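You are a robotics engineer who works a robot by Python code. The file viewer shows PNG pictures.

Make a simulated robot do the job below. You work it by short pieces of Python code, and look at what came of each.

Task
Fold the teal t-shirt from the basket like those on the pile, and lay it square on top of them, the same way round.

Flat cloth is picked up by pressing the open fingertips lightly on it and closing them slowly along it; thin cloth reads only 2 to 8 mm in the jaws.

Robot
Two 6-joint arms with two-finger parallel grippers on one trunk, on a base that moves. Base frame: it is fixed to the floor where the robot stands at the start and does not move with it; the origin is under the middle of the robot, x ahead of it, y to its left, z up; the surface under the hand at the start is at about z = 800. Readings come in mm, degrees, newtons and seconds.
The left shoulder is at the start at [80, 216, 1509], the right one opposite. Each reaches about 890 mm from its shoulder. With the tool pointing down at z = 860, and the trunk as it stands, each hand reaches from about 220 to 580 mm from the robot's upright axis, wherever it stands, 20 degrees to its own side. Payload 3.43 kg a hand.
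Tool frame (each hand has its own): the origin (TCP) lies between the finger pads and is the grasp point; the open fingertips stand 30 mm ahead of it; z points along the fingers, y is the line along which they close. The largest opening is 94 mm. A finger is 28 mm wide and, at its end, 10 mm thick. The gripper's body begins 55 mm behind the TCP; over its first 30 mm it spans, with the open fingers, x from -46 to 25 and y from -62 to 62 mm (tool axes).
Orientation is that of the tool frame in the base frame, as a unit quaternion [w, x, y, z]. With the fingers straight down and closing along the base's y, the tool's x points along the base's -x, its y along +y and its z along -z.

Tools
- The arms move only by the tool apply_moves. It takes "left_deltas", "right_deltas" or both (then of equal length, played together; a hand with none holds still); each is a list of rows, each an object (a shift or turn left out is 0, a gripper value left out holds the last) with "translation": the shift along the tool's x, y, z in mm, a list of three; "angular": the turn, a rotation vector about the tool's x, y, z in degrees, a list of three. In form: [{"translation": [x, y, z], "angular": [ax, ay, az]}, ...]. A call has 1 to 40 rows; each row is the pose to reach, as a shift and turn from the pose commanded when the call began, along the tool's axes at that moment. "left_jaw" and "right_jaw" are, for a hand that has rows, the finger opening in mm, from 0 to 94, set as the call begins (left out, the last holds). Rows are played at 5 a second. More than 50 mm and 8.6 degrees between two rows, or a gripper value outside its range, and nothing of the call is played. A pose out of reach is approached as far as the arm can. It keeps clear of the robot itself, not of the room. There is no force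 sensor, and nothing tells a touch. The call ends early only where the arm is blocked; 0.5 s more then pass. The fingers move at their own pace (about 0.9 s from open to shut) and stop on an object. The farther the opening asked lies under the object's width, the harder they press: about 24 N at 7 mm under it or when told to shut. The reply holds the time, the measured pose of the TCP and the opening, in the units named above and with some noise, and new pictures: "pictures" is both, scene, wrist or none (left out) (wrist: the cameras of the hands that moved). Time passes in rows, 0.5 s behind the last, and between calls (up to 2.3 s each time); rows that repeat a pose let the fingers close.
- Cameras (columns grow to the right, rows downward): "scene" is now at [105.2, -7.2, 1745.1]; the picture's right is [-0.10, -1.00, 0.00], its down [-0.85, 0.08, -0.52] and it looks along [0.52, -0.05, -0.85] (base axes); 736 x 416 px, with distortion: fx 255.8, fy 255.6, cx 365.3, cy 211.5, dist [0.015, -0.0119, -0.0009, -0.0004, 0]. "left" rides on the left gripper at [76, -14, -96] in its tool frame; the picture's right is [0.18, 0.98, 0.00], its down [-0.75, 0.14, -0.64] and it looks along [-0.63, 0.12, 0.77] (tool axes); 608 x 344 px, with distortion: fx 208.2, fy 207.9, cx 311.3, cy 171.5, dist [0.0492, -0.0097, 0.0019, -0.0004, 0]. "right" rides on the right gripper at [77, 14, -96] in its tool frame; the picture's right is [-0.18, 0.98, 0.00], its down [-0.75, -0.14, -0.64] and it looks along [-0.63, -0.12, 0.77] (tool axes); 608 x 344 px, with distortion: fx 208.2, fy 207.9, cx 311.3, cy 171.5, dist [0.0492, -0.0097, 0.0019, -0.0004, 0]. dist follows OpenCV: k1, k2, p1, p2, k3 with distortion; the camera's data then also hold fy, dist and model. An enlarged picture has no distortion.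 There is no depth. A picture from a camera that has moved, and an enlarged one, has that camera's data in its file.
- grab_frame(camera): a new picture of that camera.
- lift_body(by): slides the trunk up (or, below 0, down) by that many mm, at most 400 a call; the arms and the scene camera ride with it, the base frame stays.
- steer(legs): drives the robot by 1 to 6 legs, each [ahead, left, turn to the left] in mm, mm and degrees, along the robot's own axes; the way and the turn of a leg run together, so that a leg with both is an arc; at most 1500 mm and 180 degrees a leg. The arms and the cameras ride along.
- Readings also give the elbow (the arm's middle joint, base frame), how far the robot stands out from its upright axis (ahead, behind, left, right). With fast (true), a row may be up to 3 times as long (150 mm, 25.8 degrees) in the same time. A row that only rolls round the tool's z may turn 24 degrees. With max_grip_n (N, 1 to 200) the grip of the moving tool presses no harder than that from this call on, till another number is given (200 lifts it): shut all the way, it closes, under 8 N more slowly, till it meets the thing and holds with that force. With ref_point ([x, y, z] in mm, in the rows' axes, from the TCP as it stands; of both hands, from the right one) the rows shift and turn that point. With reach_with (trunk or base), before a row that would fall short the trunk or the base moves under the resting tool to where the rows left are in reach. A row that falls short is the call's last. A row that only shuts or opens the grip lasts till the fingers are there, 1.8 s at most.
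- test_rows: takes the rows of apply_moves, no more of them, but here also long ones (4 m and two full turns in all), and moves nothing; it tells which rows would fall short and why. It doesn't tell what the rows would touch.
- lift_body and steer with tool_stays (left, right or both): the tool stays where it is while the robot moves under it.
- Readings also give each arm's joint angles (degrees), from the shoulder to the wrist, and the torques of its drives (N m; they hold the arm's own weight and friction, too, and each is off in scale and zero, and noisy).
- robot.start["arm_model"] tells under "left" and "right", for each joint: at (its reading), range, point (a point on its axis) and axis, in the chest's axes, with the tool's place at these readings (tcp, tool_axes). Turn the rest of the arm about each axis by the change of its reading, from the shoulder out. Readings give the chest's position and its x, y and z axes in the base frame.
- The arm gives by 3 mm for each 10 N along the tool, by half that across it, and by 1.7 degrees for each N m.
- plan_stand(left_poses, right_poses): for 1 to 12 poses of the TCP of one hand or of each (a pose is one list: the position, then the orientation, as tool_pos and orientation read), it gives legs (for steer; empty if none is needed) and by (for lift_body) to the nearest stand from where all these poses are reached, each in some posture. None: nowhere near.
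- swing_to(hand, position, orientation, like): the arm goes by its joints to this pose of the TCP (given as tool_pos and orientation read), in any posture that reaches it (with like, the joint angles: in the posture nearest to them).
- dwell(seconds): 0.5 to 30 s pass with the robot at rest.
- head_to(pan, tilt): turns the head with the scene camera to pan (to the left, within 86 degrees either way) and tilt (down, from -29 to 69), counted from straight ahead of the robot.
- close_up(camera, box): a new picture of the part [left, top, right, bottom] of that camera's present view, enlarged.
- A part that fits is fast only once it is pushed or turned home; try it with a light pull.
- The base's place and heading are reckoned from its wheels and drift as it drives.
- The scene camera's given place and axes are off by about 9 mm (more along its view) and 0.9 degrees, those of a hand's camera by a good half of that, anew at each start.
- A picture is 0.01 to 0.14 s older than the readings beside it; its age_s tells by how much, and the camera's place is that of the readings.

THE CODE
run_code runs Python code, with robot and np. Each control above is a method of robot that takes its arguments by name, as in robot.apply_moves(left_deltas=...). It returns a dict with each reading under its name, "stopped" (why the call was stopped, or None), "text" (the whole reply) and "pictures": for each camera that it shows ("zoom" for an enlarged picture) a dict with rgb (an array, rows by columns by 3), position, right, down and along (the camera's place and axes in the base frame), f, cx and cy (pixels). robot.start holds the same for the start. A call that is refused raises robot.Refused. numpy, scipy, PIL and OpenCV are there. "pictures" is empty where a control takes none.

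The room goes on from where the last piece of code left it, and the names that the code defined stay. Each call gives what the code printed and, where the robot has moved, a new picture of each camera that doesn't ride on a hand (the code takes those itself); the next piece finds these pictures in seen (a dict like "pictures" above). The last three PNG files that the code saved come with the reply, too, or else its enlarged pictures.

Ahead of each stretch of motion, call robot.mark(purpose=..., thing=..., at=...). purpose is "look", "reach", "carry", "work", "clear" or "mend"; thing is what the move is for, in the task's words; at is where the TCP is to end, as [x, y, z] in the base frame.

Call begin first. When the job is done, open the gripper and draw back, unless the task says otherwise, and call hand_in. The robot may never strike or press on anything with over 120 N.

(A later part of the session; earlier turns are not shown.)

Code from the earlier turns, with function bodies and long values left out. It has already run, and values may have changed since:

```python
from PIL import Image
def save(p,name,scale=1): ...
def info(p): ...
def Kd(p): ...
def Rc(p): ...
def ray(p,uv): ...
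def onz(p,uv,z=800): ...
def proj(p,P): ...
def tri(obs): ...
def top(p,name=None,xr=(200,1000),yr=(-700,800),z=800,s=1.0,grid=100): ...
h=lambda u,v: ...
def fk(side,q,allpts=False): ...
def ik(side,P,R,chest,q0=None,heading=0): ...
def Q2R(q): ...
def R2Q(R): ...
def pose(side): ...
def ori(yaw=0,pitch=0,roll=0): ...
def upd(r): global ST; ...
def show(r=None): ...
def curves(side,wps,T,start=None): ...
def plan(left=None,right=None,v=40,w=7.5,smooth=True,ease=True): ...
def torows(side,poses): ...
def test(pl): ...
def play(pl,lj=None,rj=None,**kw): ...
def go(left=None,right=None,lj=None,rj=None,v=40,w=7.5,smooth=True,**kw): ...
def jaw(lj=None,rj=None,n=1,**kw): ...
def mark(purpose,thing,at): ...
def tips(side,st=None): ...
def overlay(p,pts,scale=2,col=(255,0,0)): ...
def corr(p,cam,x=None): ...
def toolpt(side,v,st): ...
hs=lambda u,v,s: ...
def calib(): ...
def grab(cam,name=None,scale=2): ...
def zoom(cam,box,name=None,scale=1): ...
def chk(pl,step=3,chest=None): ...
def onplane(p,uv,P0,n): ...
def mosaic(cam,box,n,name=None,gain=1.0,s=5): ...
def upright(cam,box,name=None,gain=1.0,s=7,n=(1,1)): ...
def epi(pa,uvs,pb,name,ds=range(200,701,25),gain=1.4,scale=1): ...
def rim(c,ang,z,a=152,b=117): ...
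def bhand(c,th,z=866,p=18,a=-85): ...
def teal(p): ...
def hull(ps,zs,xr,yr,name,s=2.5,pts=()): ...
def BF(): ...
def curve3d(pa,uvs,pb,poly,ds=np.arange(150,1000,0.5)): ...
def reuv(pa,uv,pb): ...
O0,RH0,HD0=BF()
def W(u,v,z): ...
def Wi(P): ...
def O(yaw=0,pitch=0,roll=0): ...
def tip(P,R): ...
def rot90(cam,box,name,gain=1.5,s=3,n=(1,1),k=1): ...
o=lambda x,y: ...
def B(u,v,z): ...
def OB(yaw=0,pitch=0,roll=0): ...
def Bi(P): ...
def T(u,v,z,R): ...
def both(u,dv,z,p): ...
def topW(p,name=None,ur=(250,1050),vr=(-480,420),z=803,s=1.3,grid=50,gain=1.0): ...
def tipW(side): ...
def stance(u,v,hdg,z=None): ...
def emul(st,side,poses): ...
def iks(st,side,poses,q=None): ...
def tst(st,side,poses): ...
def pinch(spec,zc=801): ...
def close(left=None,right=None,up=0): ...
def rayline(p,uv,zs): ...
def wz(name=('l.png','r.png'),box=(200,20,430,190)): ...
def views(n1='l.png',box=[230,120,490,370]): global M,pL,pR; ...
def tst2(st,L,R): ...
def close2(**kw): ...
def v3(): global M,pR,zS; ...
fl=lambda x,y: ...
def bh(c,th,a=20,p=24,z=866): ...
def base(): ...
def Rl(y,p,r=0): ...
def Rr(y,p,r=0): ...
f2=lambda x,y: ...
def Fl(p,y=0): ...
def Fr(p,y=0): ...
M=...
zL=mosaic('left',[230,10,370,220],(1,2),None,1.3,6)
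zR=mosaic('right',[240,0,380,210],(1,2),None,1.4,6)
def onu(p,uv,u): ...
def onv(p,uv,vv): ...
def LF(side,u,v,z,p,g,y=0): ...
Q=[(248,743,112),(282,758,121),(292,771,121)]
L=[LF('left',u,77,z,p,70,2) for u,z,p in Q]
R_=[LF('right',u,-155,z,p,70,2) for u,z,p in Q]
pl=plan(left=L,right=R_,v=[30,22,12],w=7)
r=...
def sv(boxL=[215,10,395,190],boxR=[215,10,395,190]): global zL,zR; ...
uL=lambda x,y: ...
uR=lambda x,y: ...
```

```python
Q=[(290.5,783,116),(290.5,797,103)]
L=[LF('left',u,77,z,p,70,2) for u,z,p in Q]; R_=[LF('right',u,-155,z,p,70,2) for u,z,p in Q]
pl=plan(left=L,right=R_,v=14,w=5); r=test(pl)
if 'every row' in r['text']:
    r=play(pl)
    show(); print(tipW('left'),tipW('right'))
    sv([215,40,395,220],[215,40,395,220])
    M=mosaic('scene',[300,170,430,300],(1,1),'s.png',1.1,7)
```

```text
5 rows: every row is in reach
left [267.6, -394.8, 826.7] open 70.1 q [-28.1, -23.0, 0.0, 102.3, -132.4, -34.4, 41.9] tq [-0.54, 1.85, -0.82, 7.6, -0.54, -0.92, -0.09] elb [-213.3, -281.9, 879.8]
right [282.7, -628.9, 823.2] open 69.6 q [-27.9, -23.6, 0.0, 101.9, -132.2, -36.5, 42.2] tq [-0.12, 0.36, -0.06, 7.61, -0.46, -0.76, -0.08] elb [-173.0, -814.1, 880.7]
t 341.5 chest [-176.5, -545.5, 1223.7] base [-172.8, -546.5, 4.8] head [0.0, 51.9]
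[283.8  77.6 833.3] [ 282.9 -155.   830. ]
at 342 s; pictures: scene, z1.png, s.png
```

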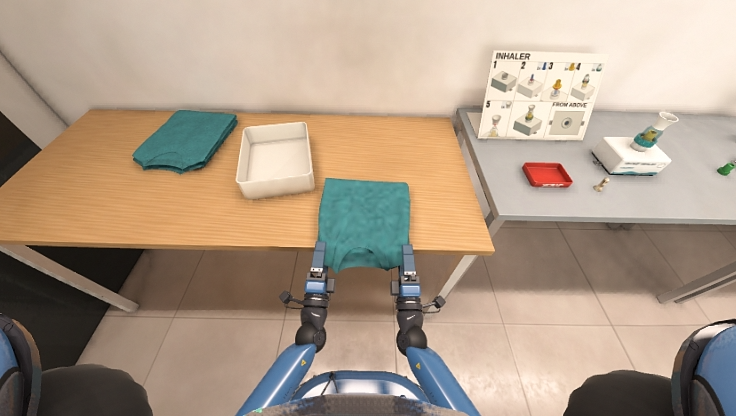

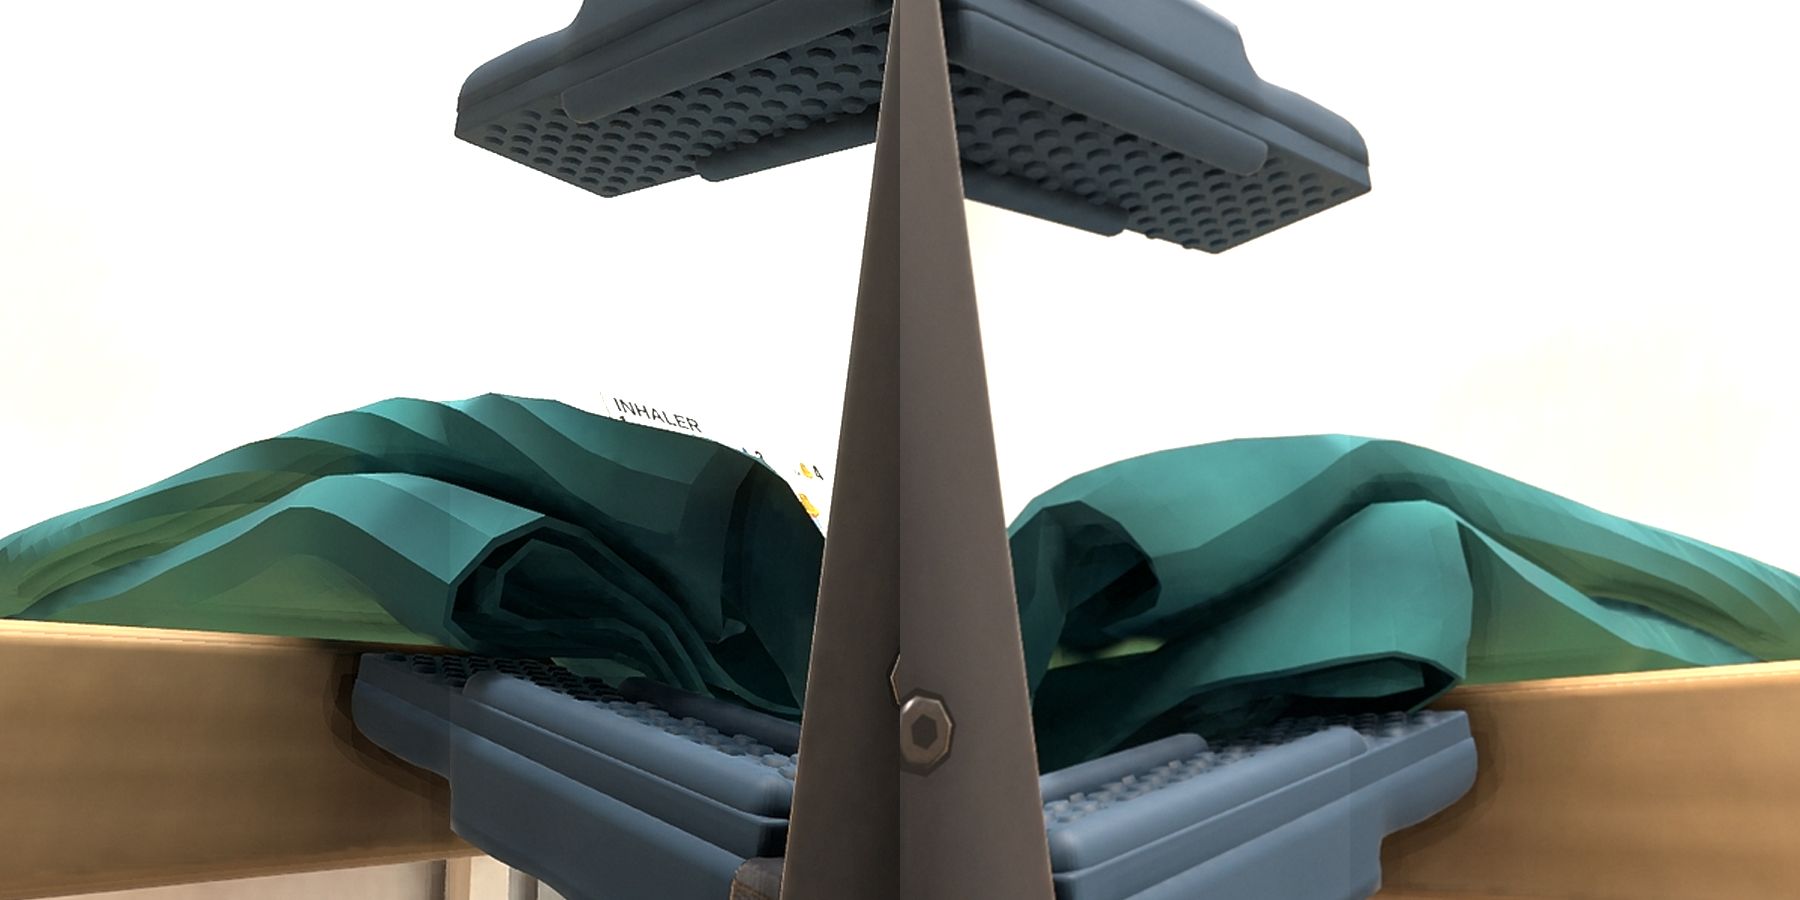

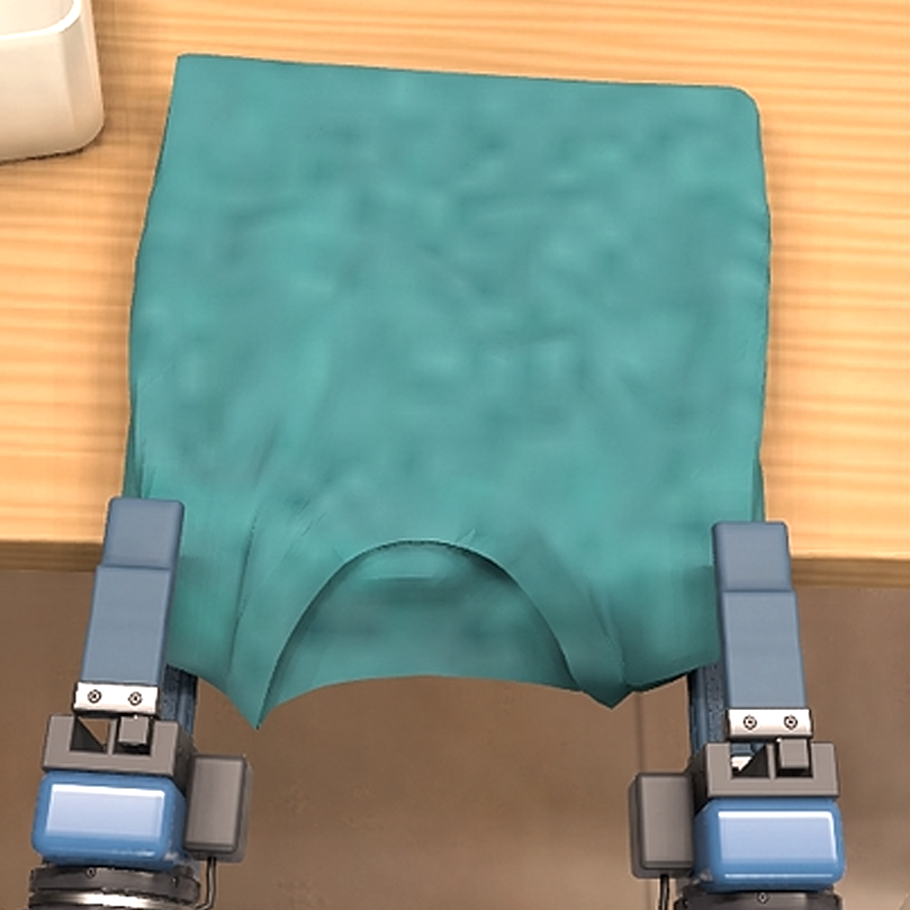

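```python
L=[LF('left',280,77,807,98,70,2)]; R_=[LF('right',277,-155,807,98,70,2)]
pl=plan(left=L,right=R_,v=9,w=4)
r=play(pl)
show(); print(tipW('left'),tipW('right'))
sv([215,40,395,220],[215,40,395,220])
```

```text
left [258.1, -396.1, 837.7] open 70.1 q [-29.8, -25.8, 0.0, 109.0, -118.6, -30.9, 28.3] tq [-0.4, 1.48, -0.93, 7.62, -0.59, -0.68, -0.08] elb [-226.7, -272.3, 878.8]
right [272.0, -630.9, 837.3] open 69.6 q [-30.2, -26.8, 0.0, 109.9, -116.7, -32.7, 26.2] tq [-0.81, -0.26, -0.07, 7.84, -0.52, -0.53, -0.12] elb [-185.9, -829.3, 882.8]
t 342.8 chest [-176.6, -545.4, 1223.7] base [-172.8, -546.5, 4.8] head [0.0, 51.9]
[274.6  77.  842. ] [ 272.6 -156.2  841.4]
at 343 s; pictures: scene, z1.png
```

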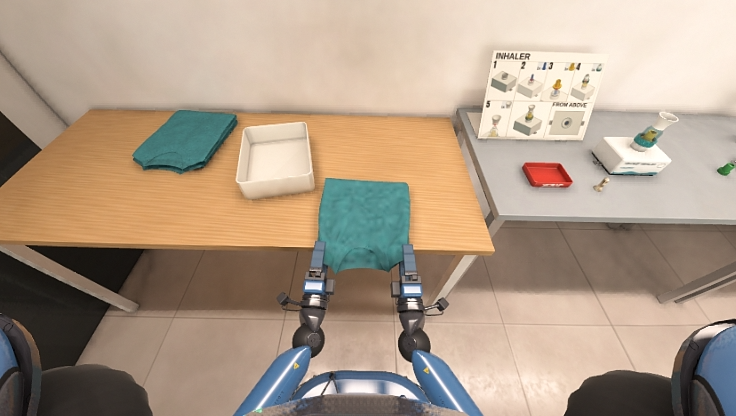

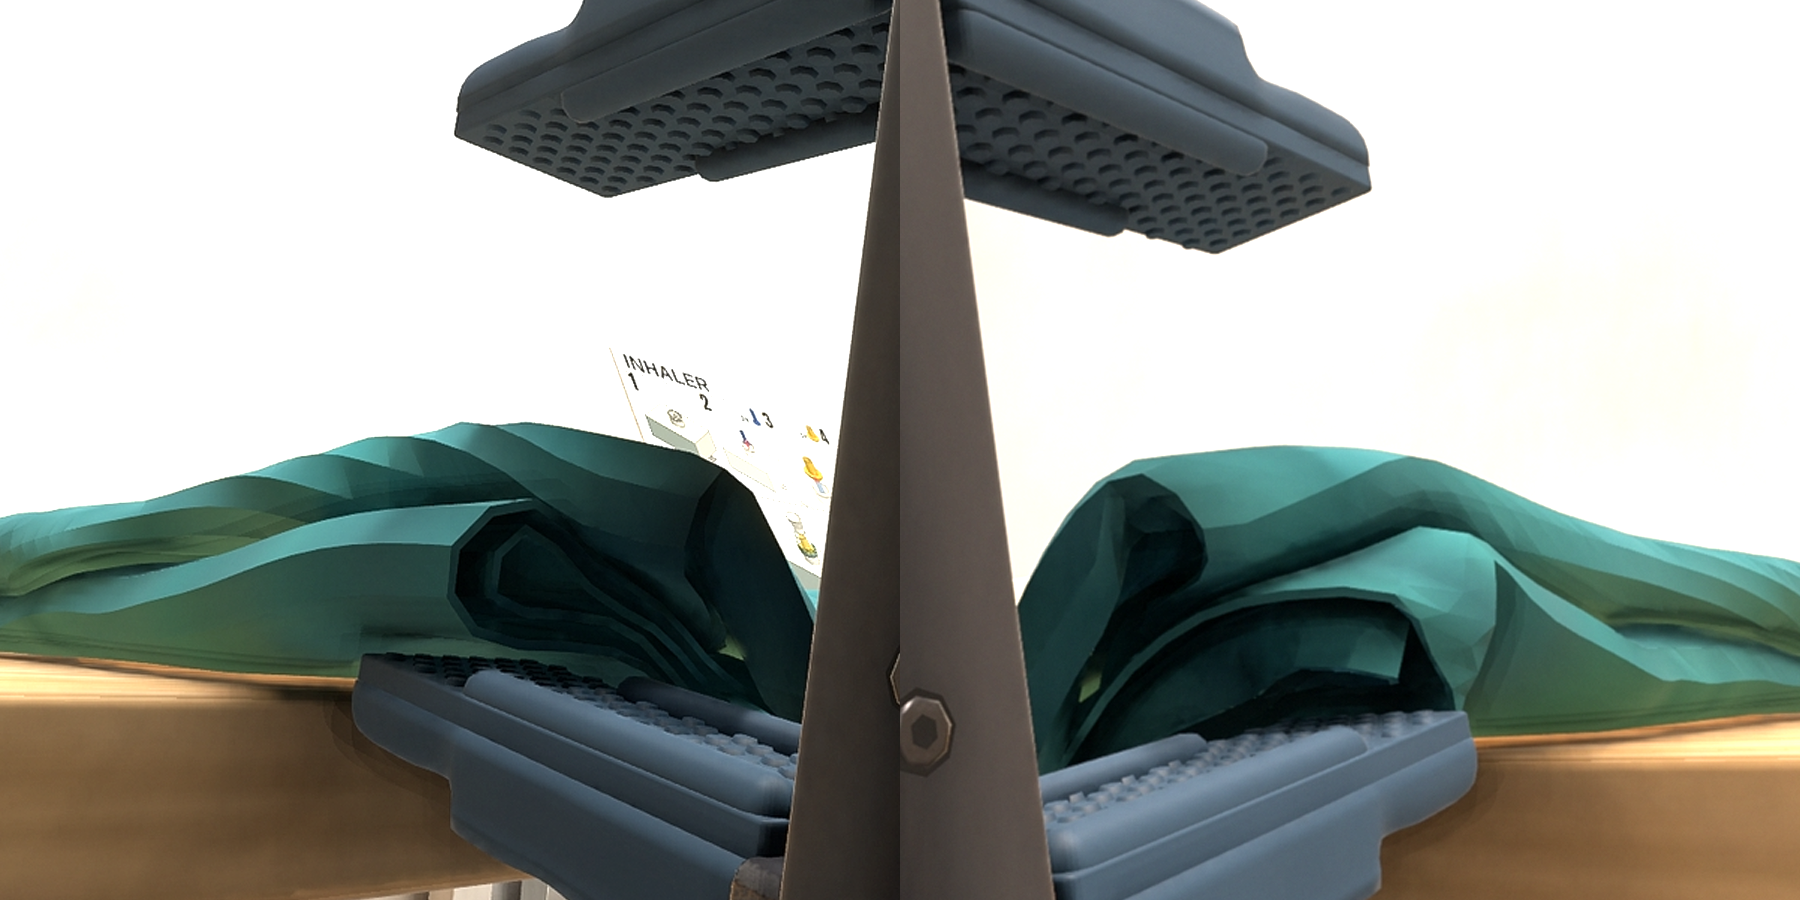

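```python
zR=mosaic('right',[310,80,380,200],(1,1),None,1.4,10)
b=np.rot90(np.clip((zR['rgb']/255.)**0.55*255,0,255).astype(np.uint8),-1); Image.fromarray(b).save('z1.png')
M=mosaic('scene',[380,235,425,290],(1,1),'s.png',1.2,16)
```

```text
at 343 s; pictures: z1.png, s.png
```

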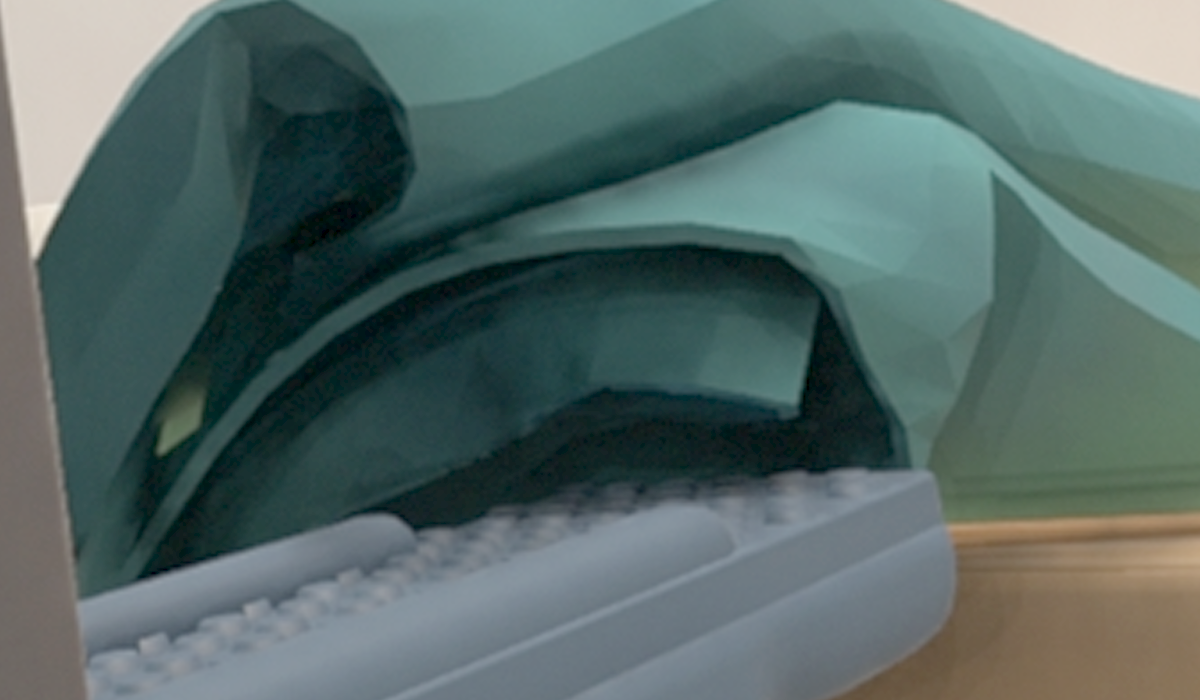

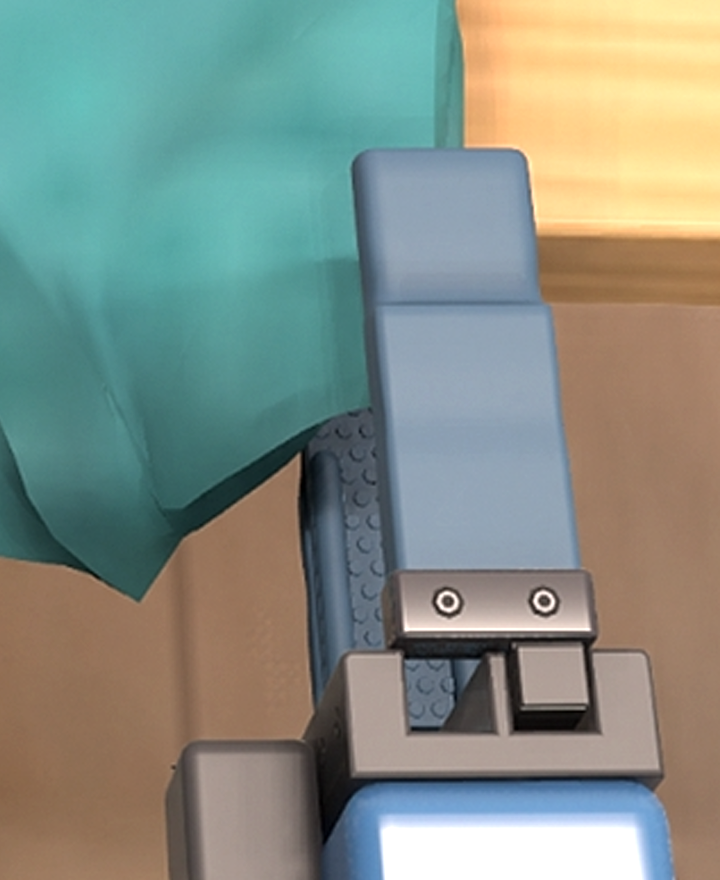

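```python
Q=[(270,794,106),(268,764,122),(280,752,131),(290,766,133),(290,781,133),(290.5,793,133)]
R_=[LF('right',u,-157,z,p,70,2) for u,z,p in Q]
pl=plan(right=R_,v=[18,22,18,14,10,9],w=7); r=test(pl); chk(pl,4)
if 'every row' in r['text']:
    mark('reach','teal t-shirt: open end of the folded shirt',LF('left',281,77,807,98,8,2)[0])
    r=play({'left':[LF('left',281,77,807,98,70-62*f,2) for f in(.15,.45,.8,1,1)]},lj=0)
    mark('mend','teal t-shirt: right hem corner',R_[-1][0])
    r=play(pl)
    show(); print(tipW('left'),tipW('right'))
    sv([215,40,395,220],[215,40,395,220])
```

```text
10 rows: every row is in reach
right 0 [ 267. -632.  830.] [ -30.   -26.5    0.   106.4 -125.9  -35.7   35.5] 0.0 [-185. -827.  883.]
right 4 [ 260. -633.  762.] [ -25.5   -9.2    0.    61.2 -160.7  -79.3   70.7] 0.0 [ -97. -764.  860.]
right 8 [ 274. -632.  794.] [ -22.8   -8.2    0.    64.7 -164.   -79.    71.7] 0.1 [ -92. -761.  860.]
right 9 [ 274. -632.  798.] [ -22.7   -8.7    0.    66.2 -164.   -78.    71.5] 0.0 [ -95. -762.  860.]
left [263.1, -394.8, 806.0] open 8.3 q [-28.8, -23.7, 0.0, 102.1, -126.4, -32.3, 37.4] tq [-0.58, 1.7, -0.77, 7.86, -0.42, -0.73, -0.18] elb [-214.4, -279.6, 879.1]
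right [272.8, -631.6, 799.1] open 69.5 q [-23.3, -8.8, 0.0, 66.3, -163.5, -78.2, 70.9] tq [0.26, 2.7, -0.08, 5.77, -0.33, -0.94, -0.05] elb [-96.3, -759.5, 861.3]
t 346.9 chest [-176.5, -545.4, 1223.7] base [-172.8, -546.5, 4.8] head [0.0, 51.9]
[279.7  77.7 810.2] [ 265.6 -157.3  819.5]
at 347 s; pictures: scene, z1.png
```

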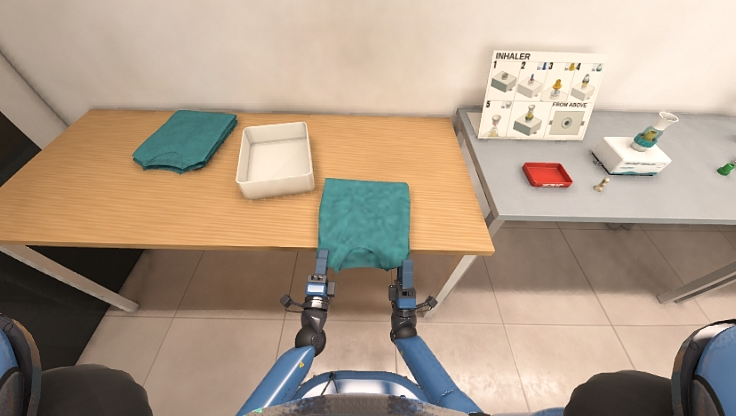

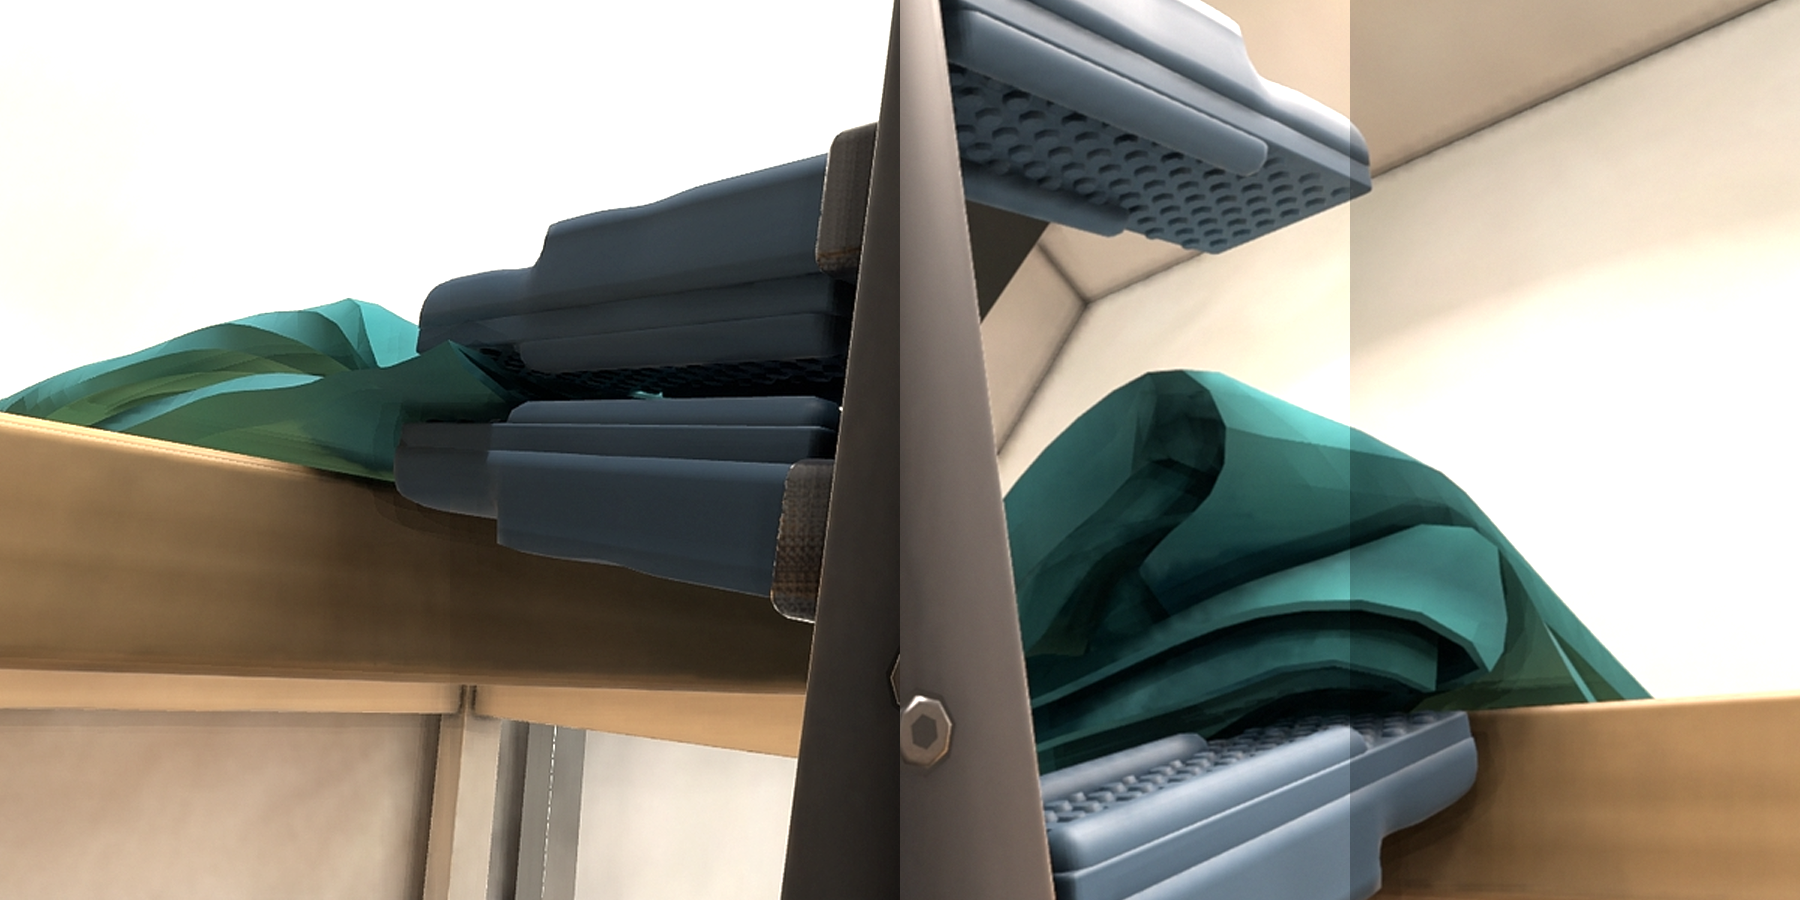

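```python
zR=mosaic('right',[300,60,385,200],(1,1),None,1.4,9)
b=np.rot90(np.clip((zR['rgb']/255.)**0.5*255,0,255).astype(np.uint8),-1); Image.fromarray(b).save('z1.png')
M=mosaic('scene',[370,225,425,290],(1,1),'s.png',1.2,14)
```

```text
at 347 s; pictures: z1.png, s.png
```

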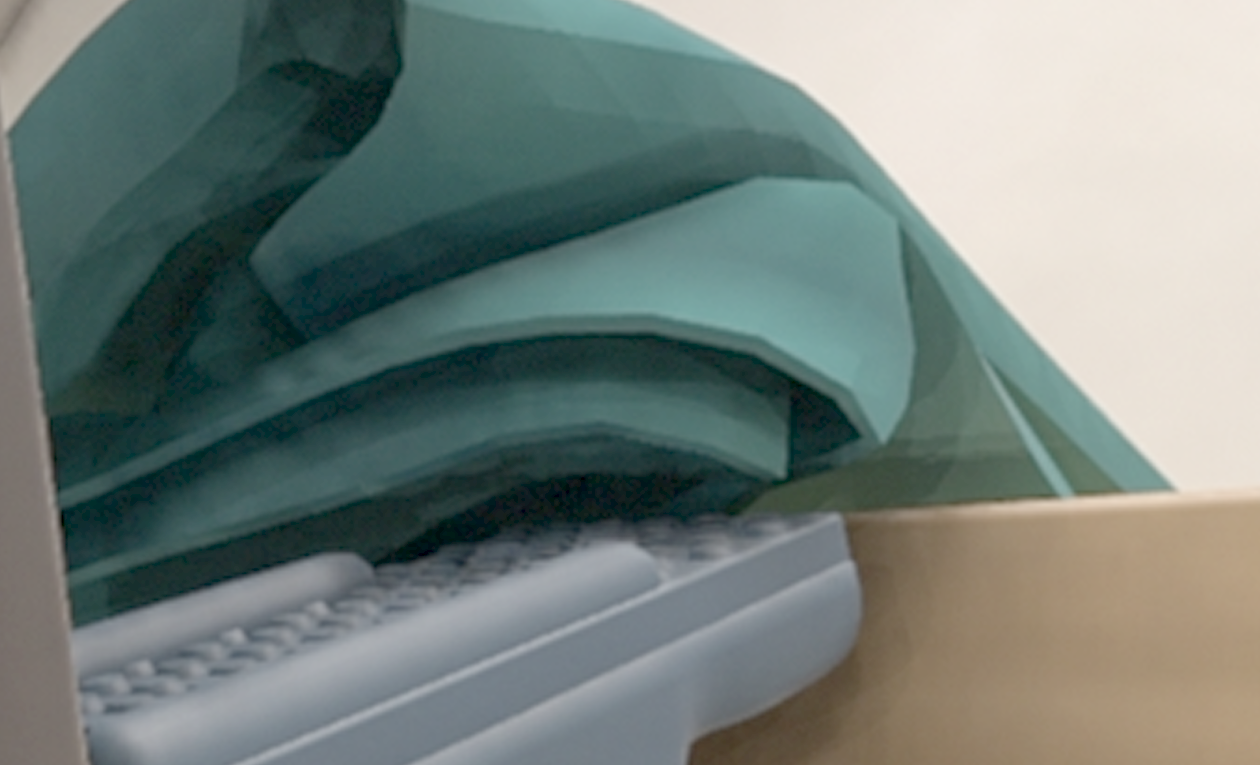

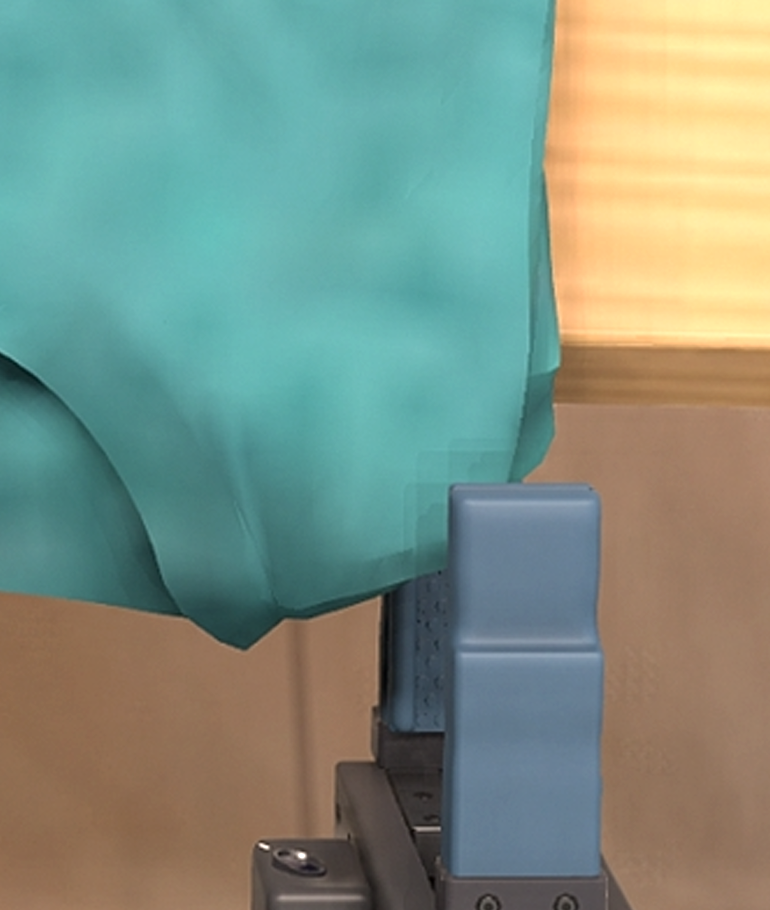

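```python
H_,W_=zR['rgb'].shape[:2]; uR=lambda x,y:(y,H_-1-x)
P,R=pose('right'); n=R[:,1]*np.sign(R[2,1]); Qp=tip(P,R)-n*35; print('Q',Wi(Qp).round(1))
for nm,a,b in [('corner',(553,437),(880,440)),('kink',(559,367),(905,228)),('top edge',(525,478),(760,342))]:
    X,e=tri([(M,a),(zR,uR(*b))]); print(nm,Wi(X).round(1),e,'depth',round(-(X-Qp)@R[:,2],1),'above pad',round((X-Qp)@n,1))
for uv in [(780,480),(600,428),(400,500),(735,510)]:
    print(uv,[onv(zR,uR(*uv),v).round(0) for v in(-165,-155,-145,-135)])
```

```text
Q [ 289.4 -156.6  793.9]
corner [ 282.  -176.3  792.4] [1.7, 1.7] depth 6.9 above pad 4.4
kink [ 285.9 -174.   814.8] [1.1, 1.1] depth -11.3 above pad 18.1
top edge [ 272.2 -170.7  793.7] [3.2, 3.2] depth 13.0 above pad 11.9
(780, 480) [array([ 292., -165.,  797.]), array([ 308., -155.,  809.]), array([ 323., -145.,  820.]), array([ 339., -135.,  832.])]
(600, 428) [array([ 270., -165.,  787.]), array([ 283., -155.,  797.]), array([ 295., -145.,  807.]), array([ 308., -135.,  817.])]
(400, 500) [array([ 255., -165.,  771.]), array([ 265., -155.,  778.]), array([ 275., -145.,  786.]), array([ 285., -135.,  794.])]
(735, 510) [array([ 287., -165.,  792.]), array([ 302., -155.,  802.]), array([ 317., -145.,  813.]), array([ 332., -135.,  824.])]
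at 347 s; pictures: none, as the robot has not moved
```

```python
L=[LF('left',280,76,835,92,8,2),LF('left',279,72,872,84,8,2)]
R_=[LF('right',284,-157,789,128,70,2),LF('right',283,-156,783,120,70,2)]
pl=plan(left=L,right=R_,v=20,w=5); r=test(pl)
if 'every row' in r['text']:
    mark('carry','teal t-shirt: lift left corner',L[-1][0])
    r=play(pl)
    show(); print(tipW('left'),tipW('right'))
    zR=mosaic('right',[240,20,400,215],(1,2),None,1.4,6)
    b=np.rot90(np.clip((zR['rgb']/255.)**0.6*255,0,255).astype(np.uint8),-1); Image.fromarray(b).save('z1.png')
    M=mosaic('scene',[300,170,430,300],(1,1),'s.png',1.1,7)
```

```text
5 rows: every row is in reach
left [262.9, -402.0, 879.0] open 8.2 q [-31.1, -26.2, 0.0, 126.1, -61.9, -32.4, -29.1] tq [0.05, 0.95, -0.87, 8.46, -0.52, 0.66, -0.13] elb [-230.6, -269.3, 883.3]
right [269.9, -629.4, 797.1] open 69.5 q [-26.4, -16.7, 0.0, 80.7, -155.3, -61.1, 64.2] tq [0.0, 1.29, -0.09, 6.76, -0.34, -0.92, -0.03] elb [-136.5, -789.9, 867.1]
t 348.7 chest [-176.2, -545.4, 1223.7] base [-172.8, -546.5, 4.8] head [0.0, 51.9]
[279.2  70.7 875.8] [ 266.8 -154.6  812.2]
at 351 s; pictures: scene, z1.png, s.png
```

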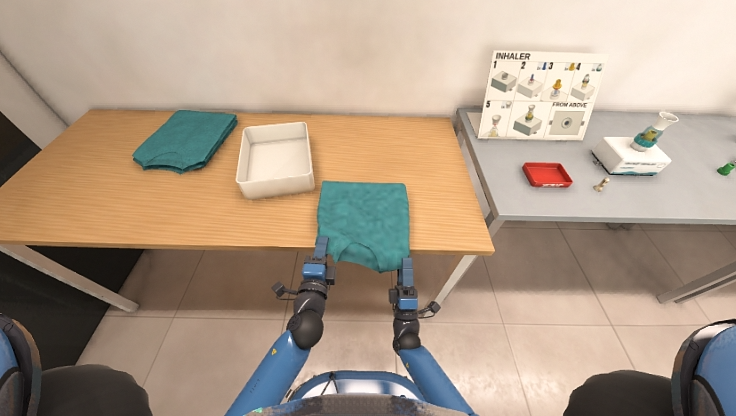

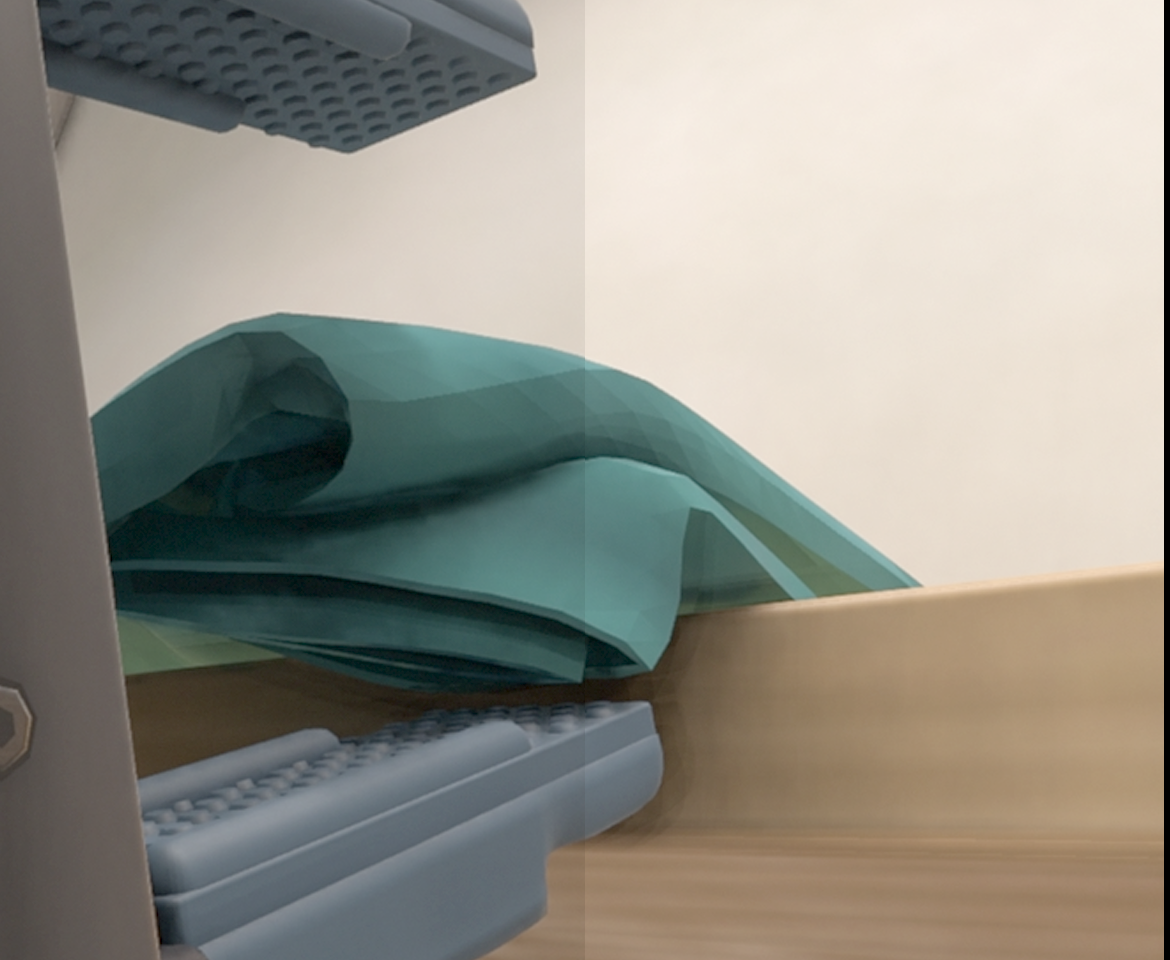

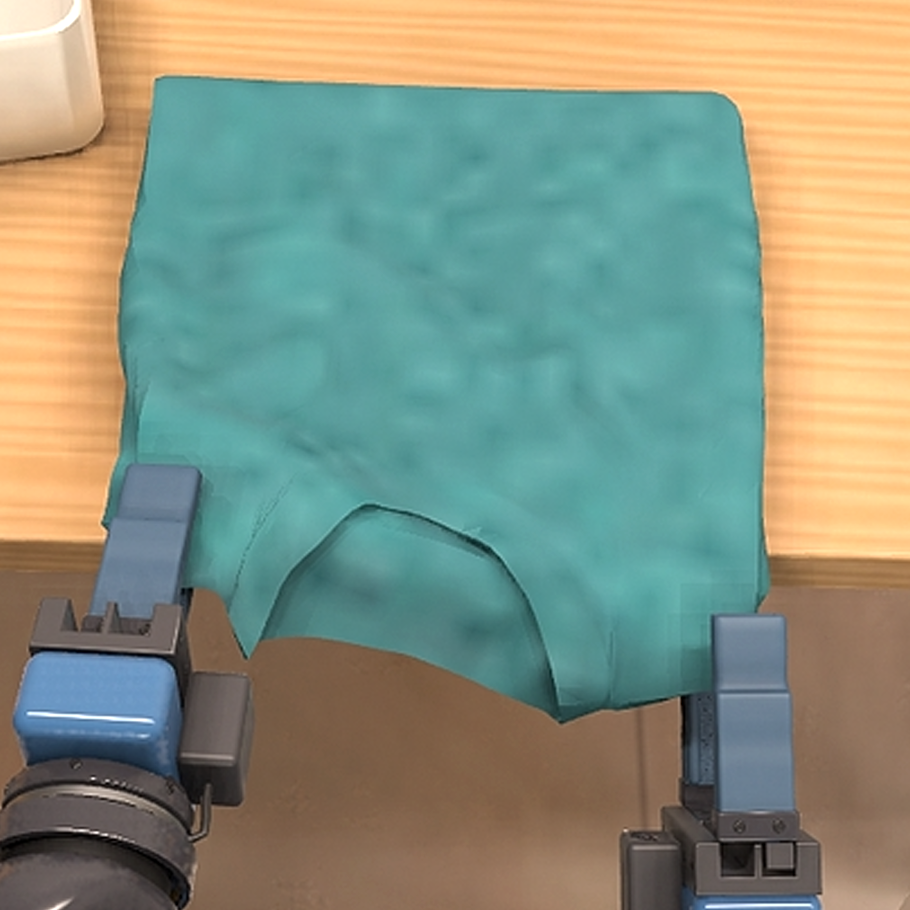

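```python
H_,W_=zR['rgb'].shape[:2]; uR=lambda x,y:(y,H_-1-x)
P,R=pose('right'); n=R[:,1]*np.sign(R[2,1]); Qp=tip(P,R)-n*35; print('Q',Wi(Qp).round(1),'cam',Wi(zR['position']).round())
for uv in [(652,668),(580,681),(430,690),(330,674),(250,645),(150,620),(400,585),(200,565)]:
    print(uv,[onu(zR,uR(*uv),u).round(0).tolist() for u in(265,275,285,295)])
pL=grab('left'); Image.fromarray(np.rot90(pL['rgb'],1)).resize((688,1216),Image.BICUBIC).save('l.png')
pR=grab('right'); Image.fromarray(np.rot90(pR['rgb'],-1)).resize((688,1216),Image.BICUBIC).save('r.png')
```

```text
Q [ 284.4 -153.9  781.9] cam [ 166. -234.  733.]
(652, 668) [[265.0, -181.0, 777.0], [275.0, -176.0, 781.0], [285.0, -171.0, 786.0], [295.0, -166.0, 790.0]]
(580, 681) [[265.0, -174.0, 776.0], [275.0, -168.0, 781.0], [285.0, -162.0, 785.0], [295.0, -156.0, 789.0]]
(430, 690) [[265.0, -157.0, 777.0], [275.0, -149.0, 781.0], [285.0, -142.0, 785.0], [295.0, -134.0, 790.0]]
(330, 674) [[265.0, -143.0, 779.0], [275.0, -134.0, 784.0], [285.0, -125.0, 789.0], [295.0, -115.0, 793.0]]
(250, 645) [[265.0, -129.0, 784.0], [275.0, -119.0, 789.0], [285.0, -108.0, 794.0], [295.0, -98.0, 799.0]]
(150, 620) [[265.0, -109.0, 789.0], [275.0, -97.0, 795.0], [285.0, -84.0, 801.0], [295.0, -72.0, 806.0]]
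(400, 585) [[265.0, -151.0, 789.0], [275.0, -142.0, 795.0], [285.0, -134.0, 800.0], [295.0, -126.0, 806.0]]
(200, 565) [[265.0, -117.0, 797.0], [275.0, -105.0, 803.0], [285.0, -93.0, 809.0], [295.0, -81.0, 816.0]]
at 352 s; pictures: l.png, r.png
```

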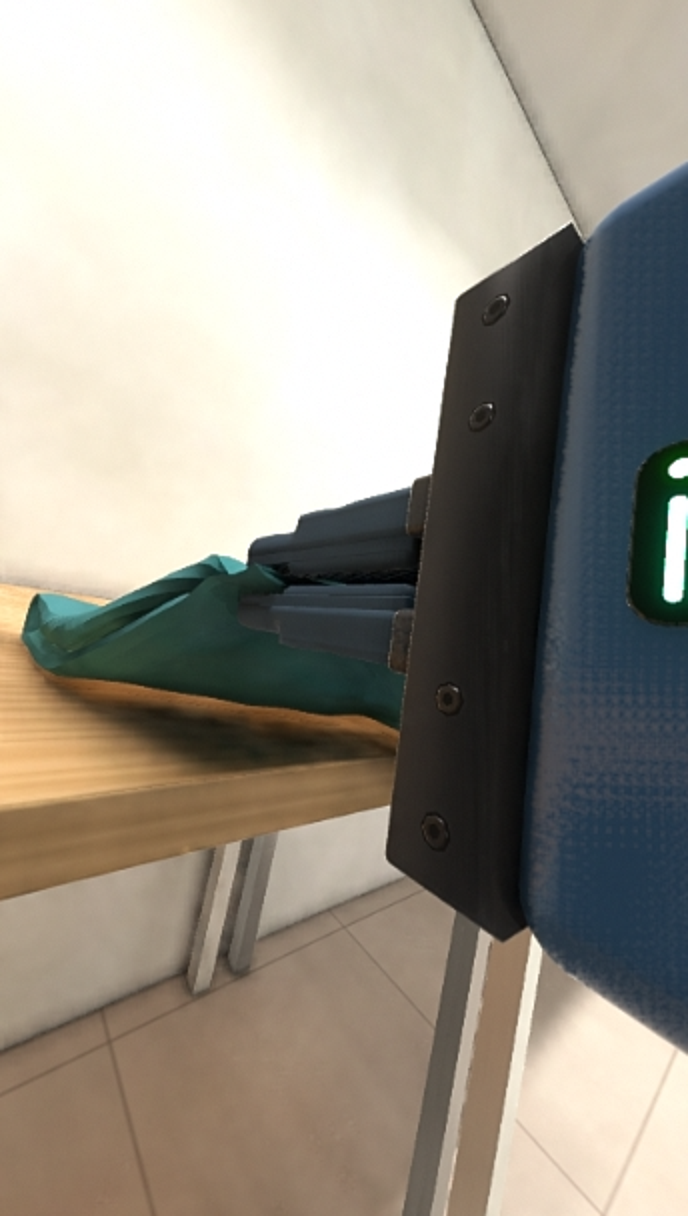

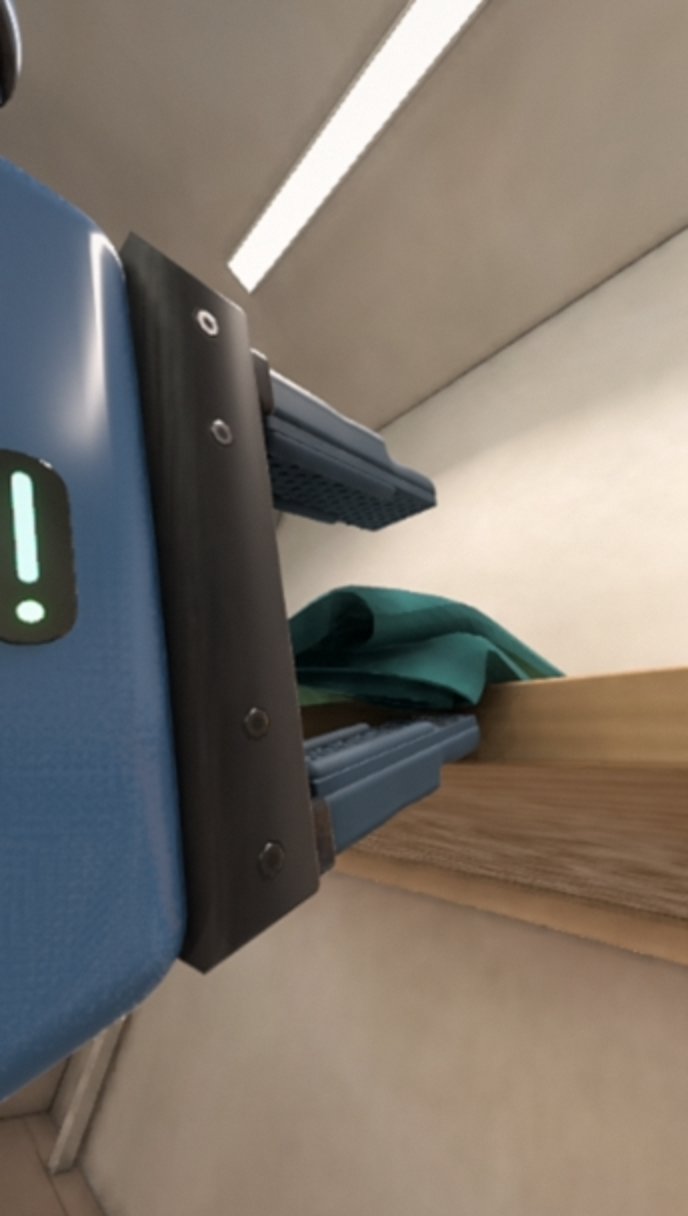

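```python
Q=[(283,-146,774,120),(284,-95,775,118),(290,-78,786,114),(290.5,-76,803,106),(293,-80,812.5,101),(299,-100,812.5,100),(297,-151,812.5,100)]
R_=[LF('right',u,v,z,p,70,2) for u,v,z,p in Q]
pl=plan(right=R_,v=[14,26,18,14,12,16,16],w=6); r=test(pl)
if 'every row' in r['text']:
    mark('mend','teal t-shirt: right hem corner',R_[-1][0])
    r=play(pl)
    show(); print(tipW('left'),tipW('right'))
    zR=mosaic('right',[240,20,400,215],(1,2),None,1.4,6)
    b=np.rot90(np.clip((zR['rgb']/255.)**0.6*255,0,255).astype(np.uint8),-1); Image.fromarray(b).save('z1.png')
    M=mosaic('scene',[300,170,430,300],(1,1),'s.png',1.1,7)
```

```text
13 rows: every row is in reach
left [263.2, -402.3, 878.8] open 8.2 q [-31.1, -26.1, 0.0, 125.9, -62.1, -32.4, -29.0] tq [-0.41, 1.52, -0.8, 8.39, -0.56, 0.5, -0.14] elb [-227.3, -269.7, 882.1]
right [289.4, -626.4, 842.8] open 69.6 q [-27.9, -23.9, 0.0, 107.8, -120.7, -31.3, 29.9] tq [-0.04, 0.65, 0.32, 7.88, -0.6, -0.72, 0.01] elb [-170.9, -813.2, 878.0]
t 354.9 chest [-176.5, -545.5, 1223.7] base [-172.8, -546.5, 4.8] head [0.0, 51.9]
[279.5  70.4 875.7] [ 290.1 -153.   847.9]
at 355 s; pictures: scene, z1.png, s.png
```

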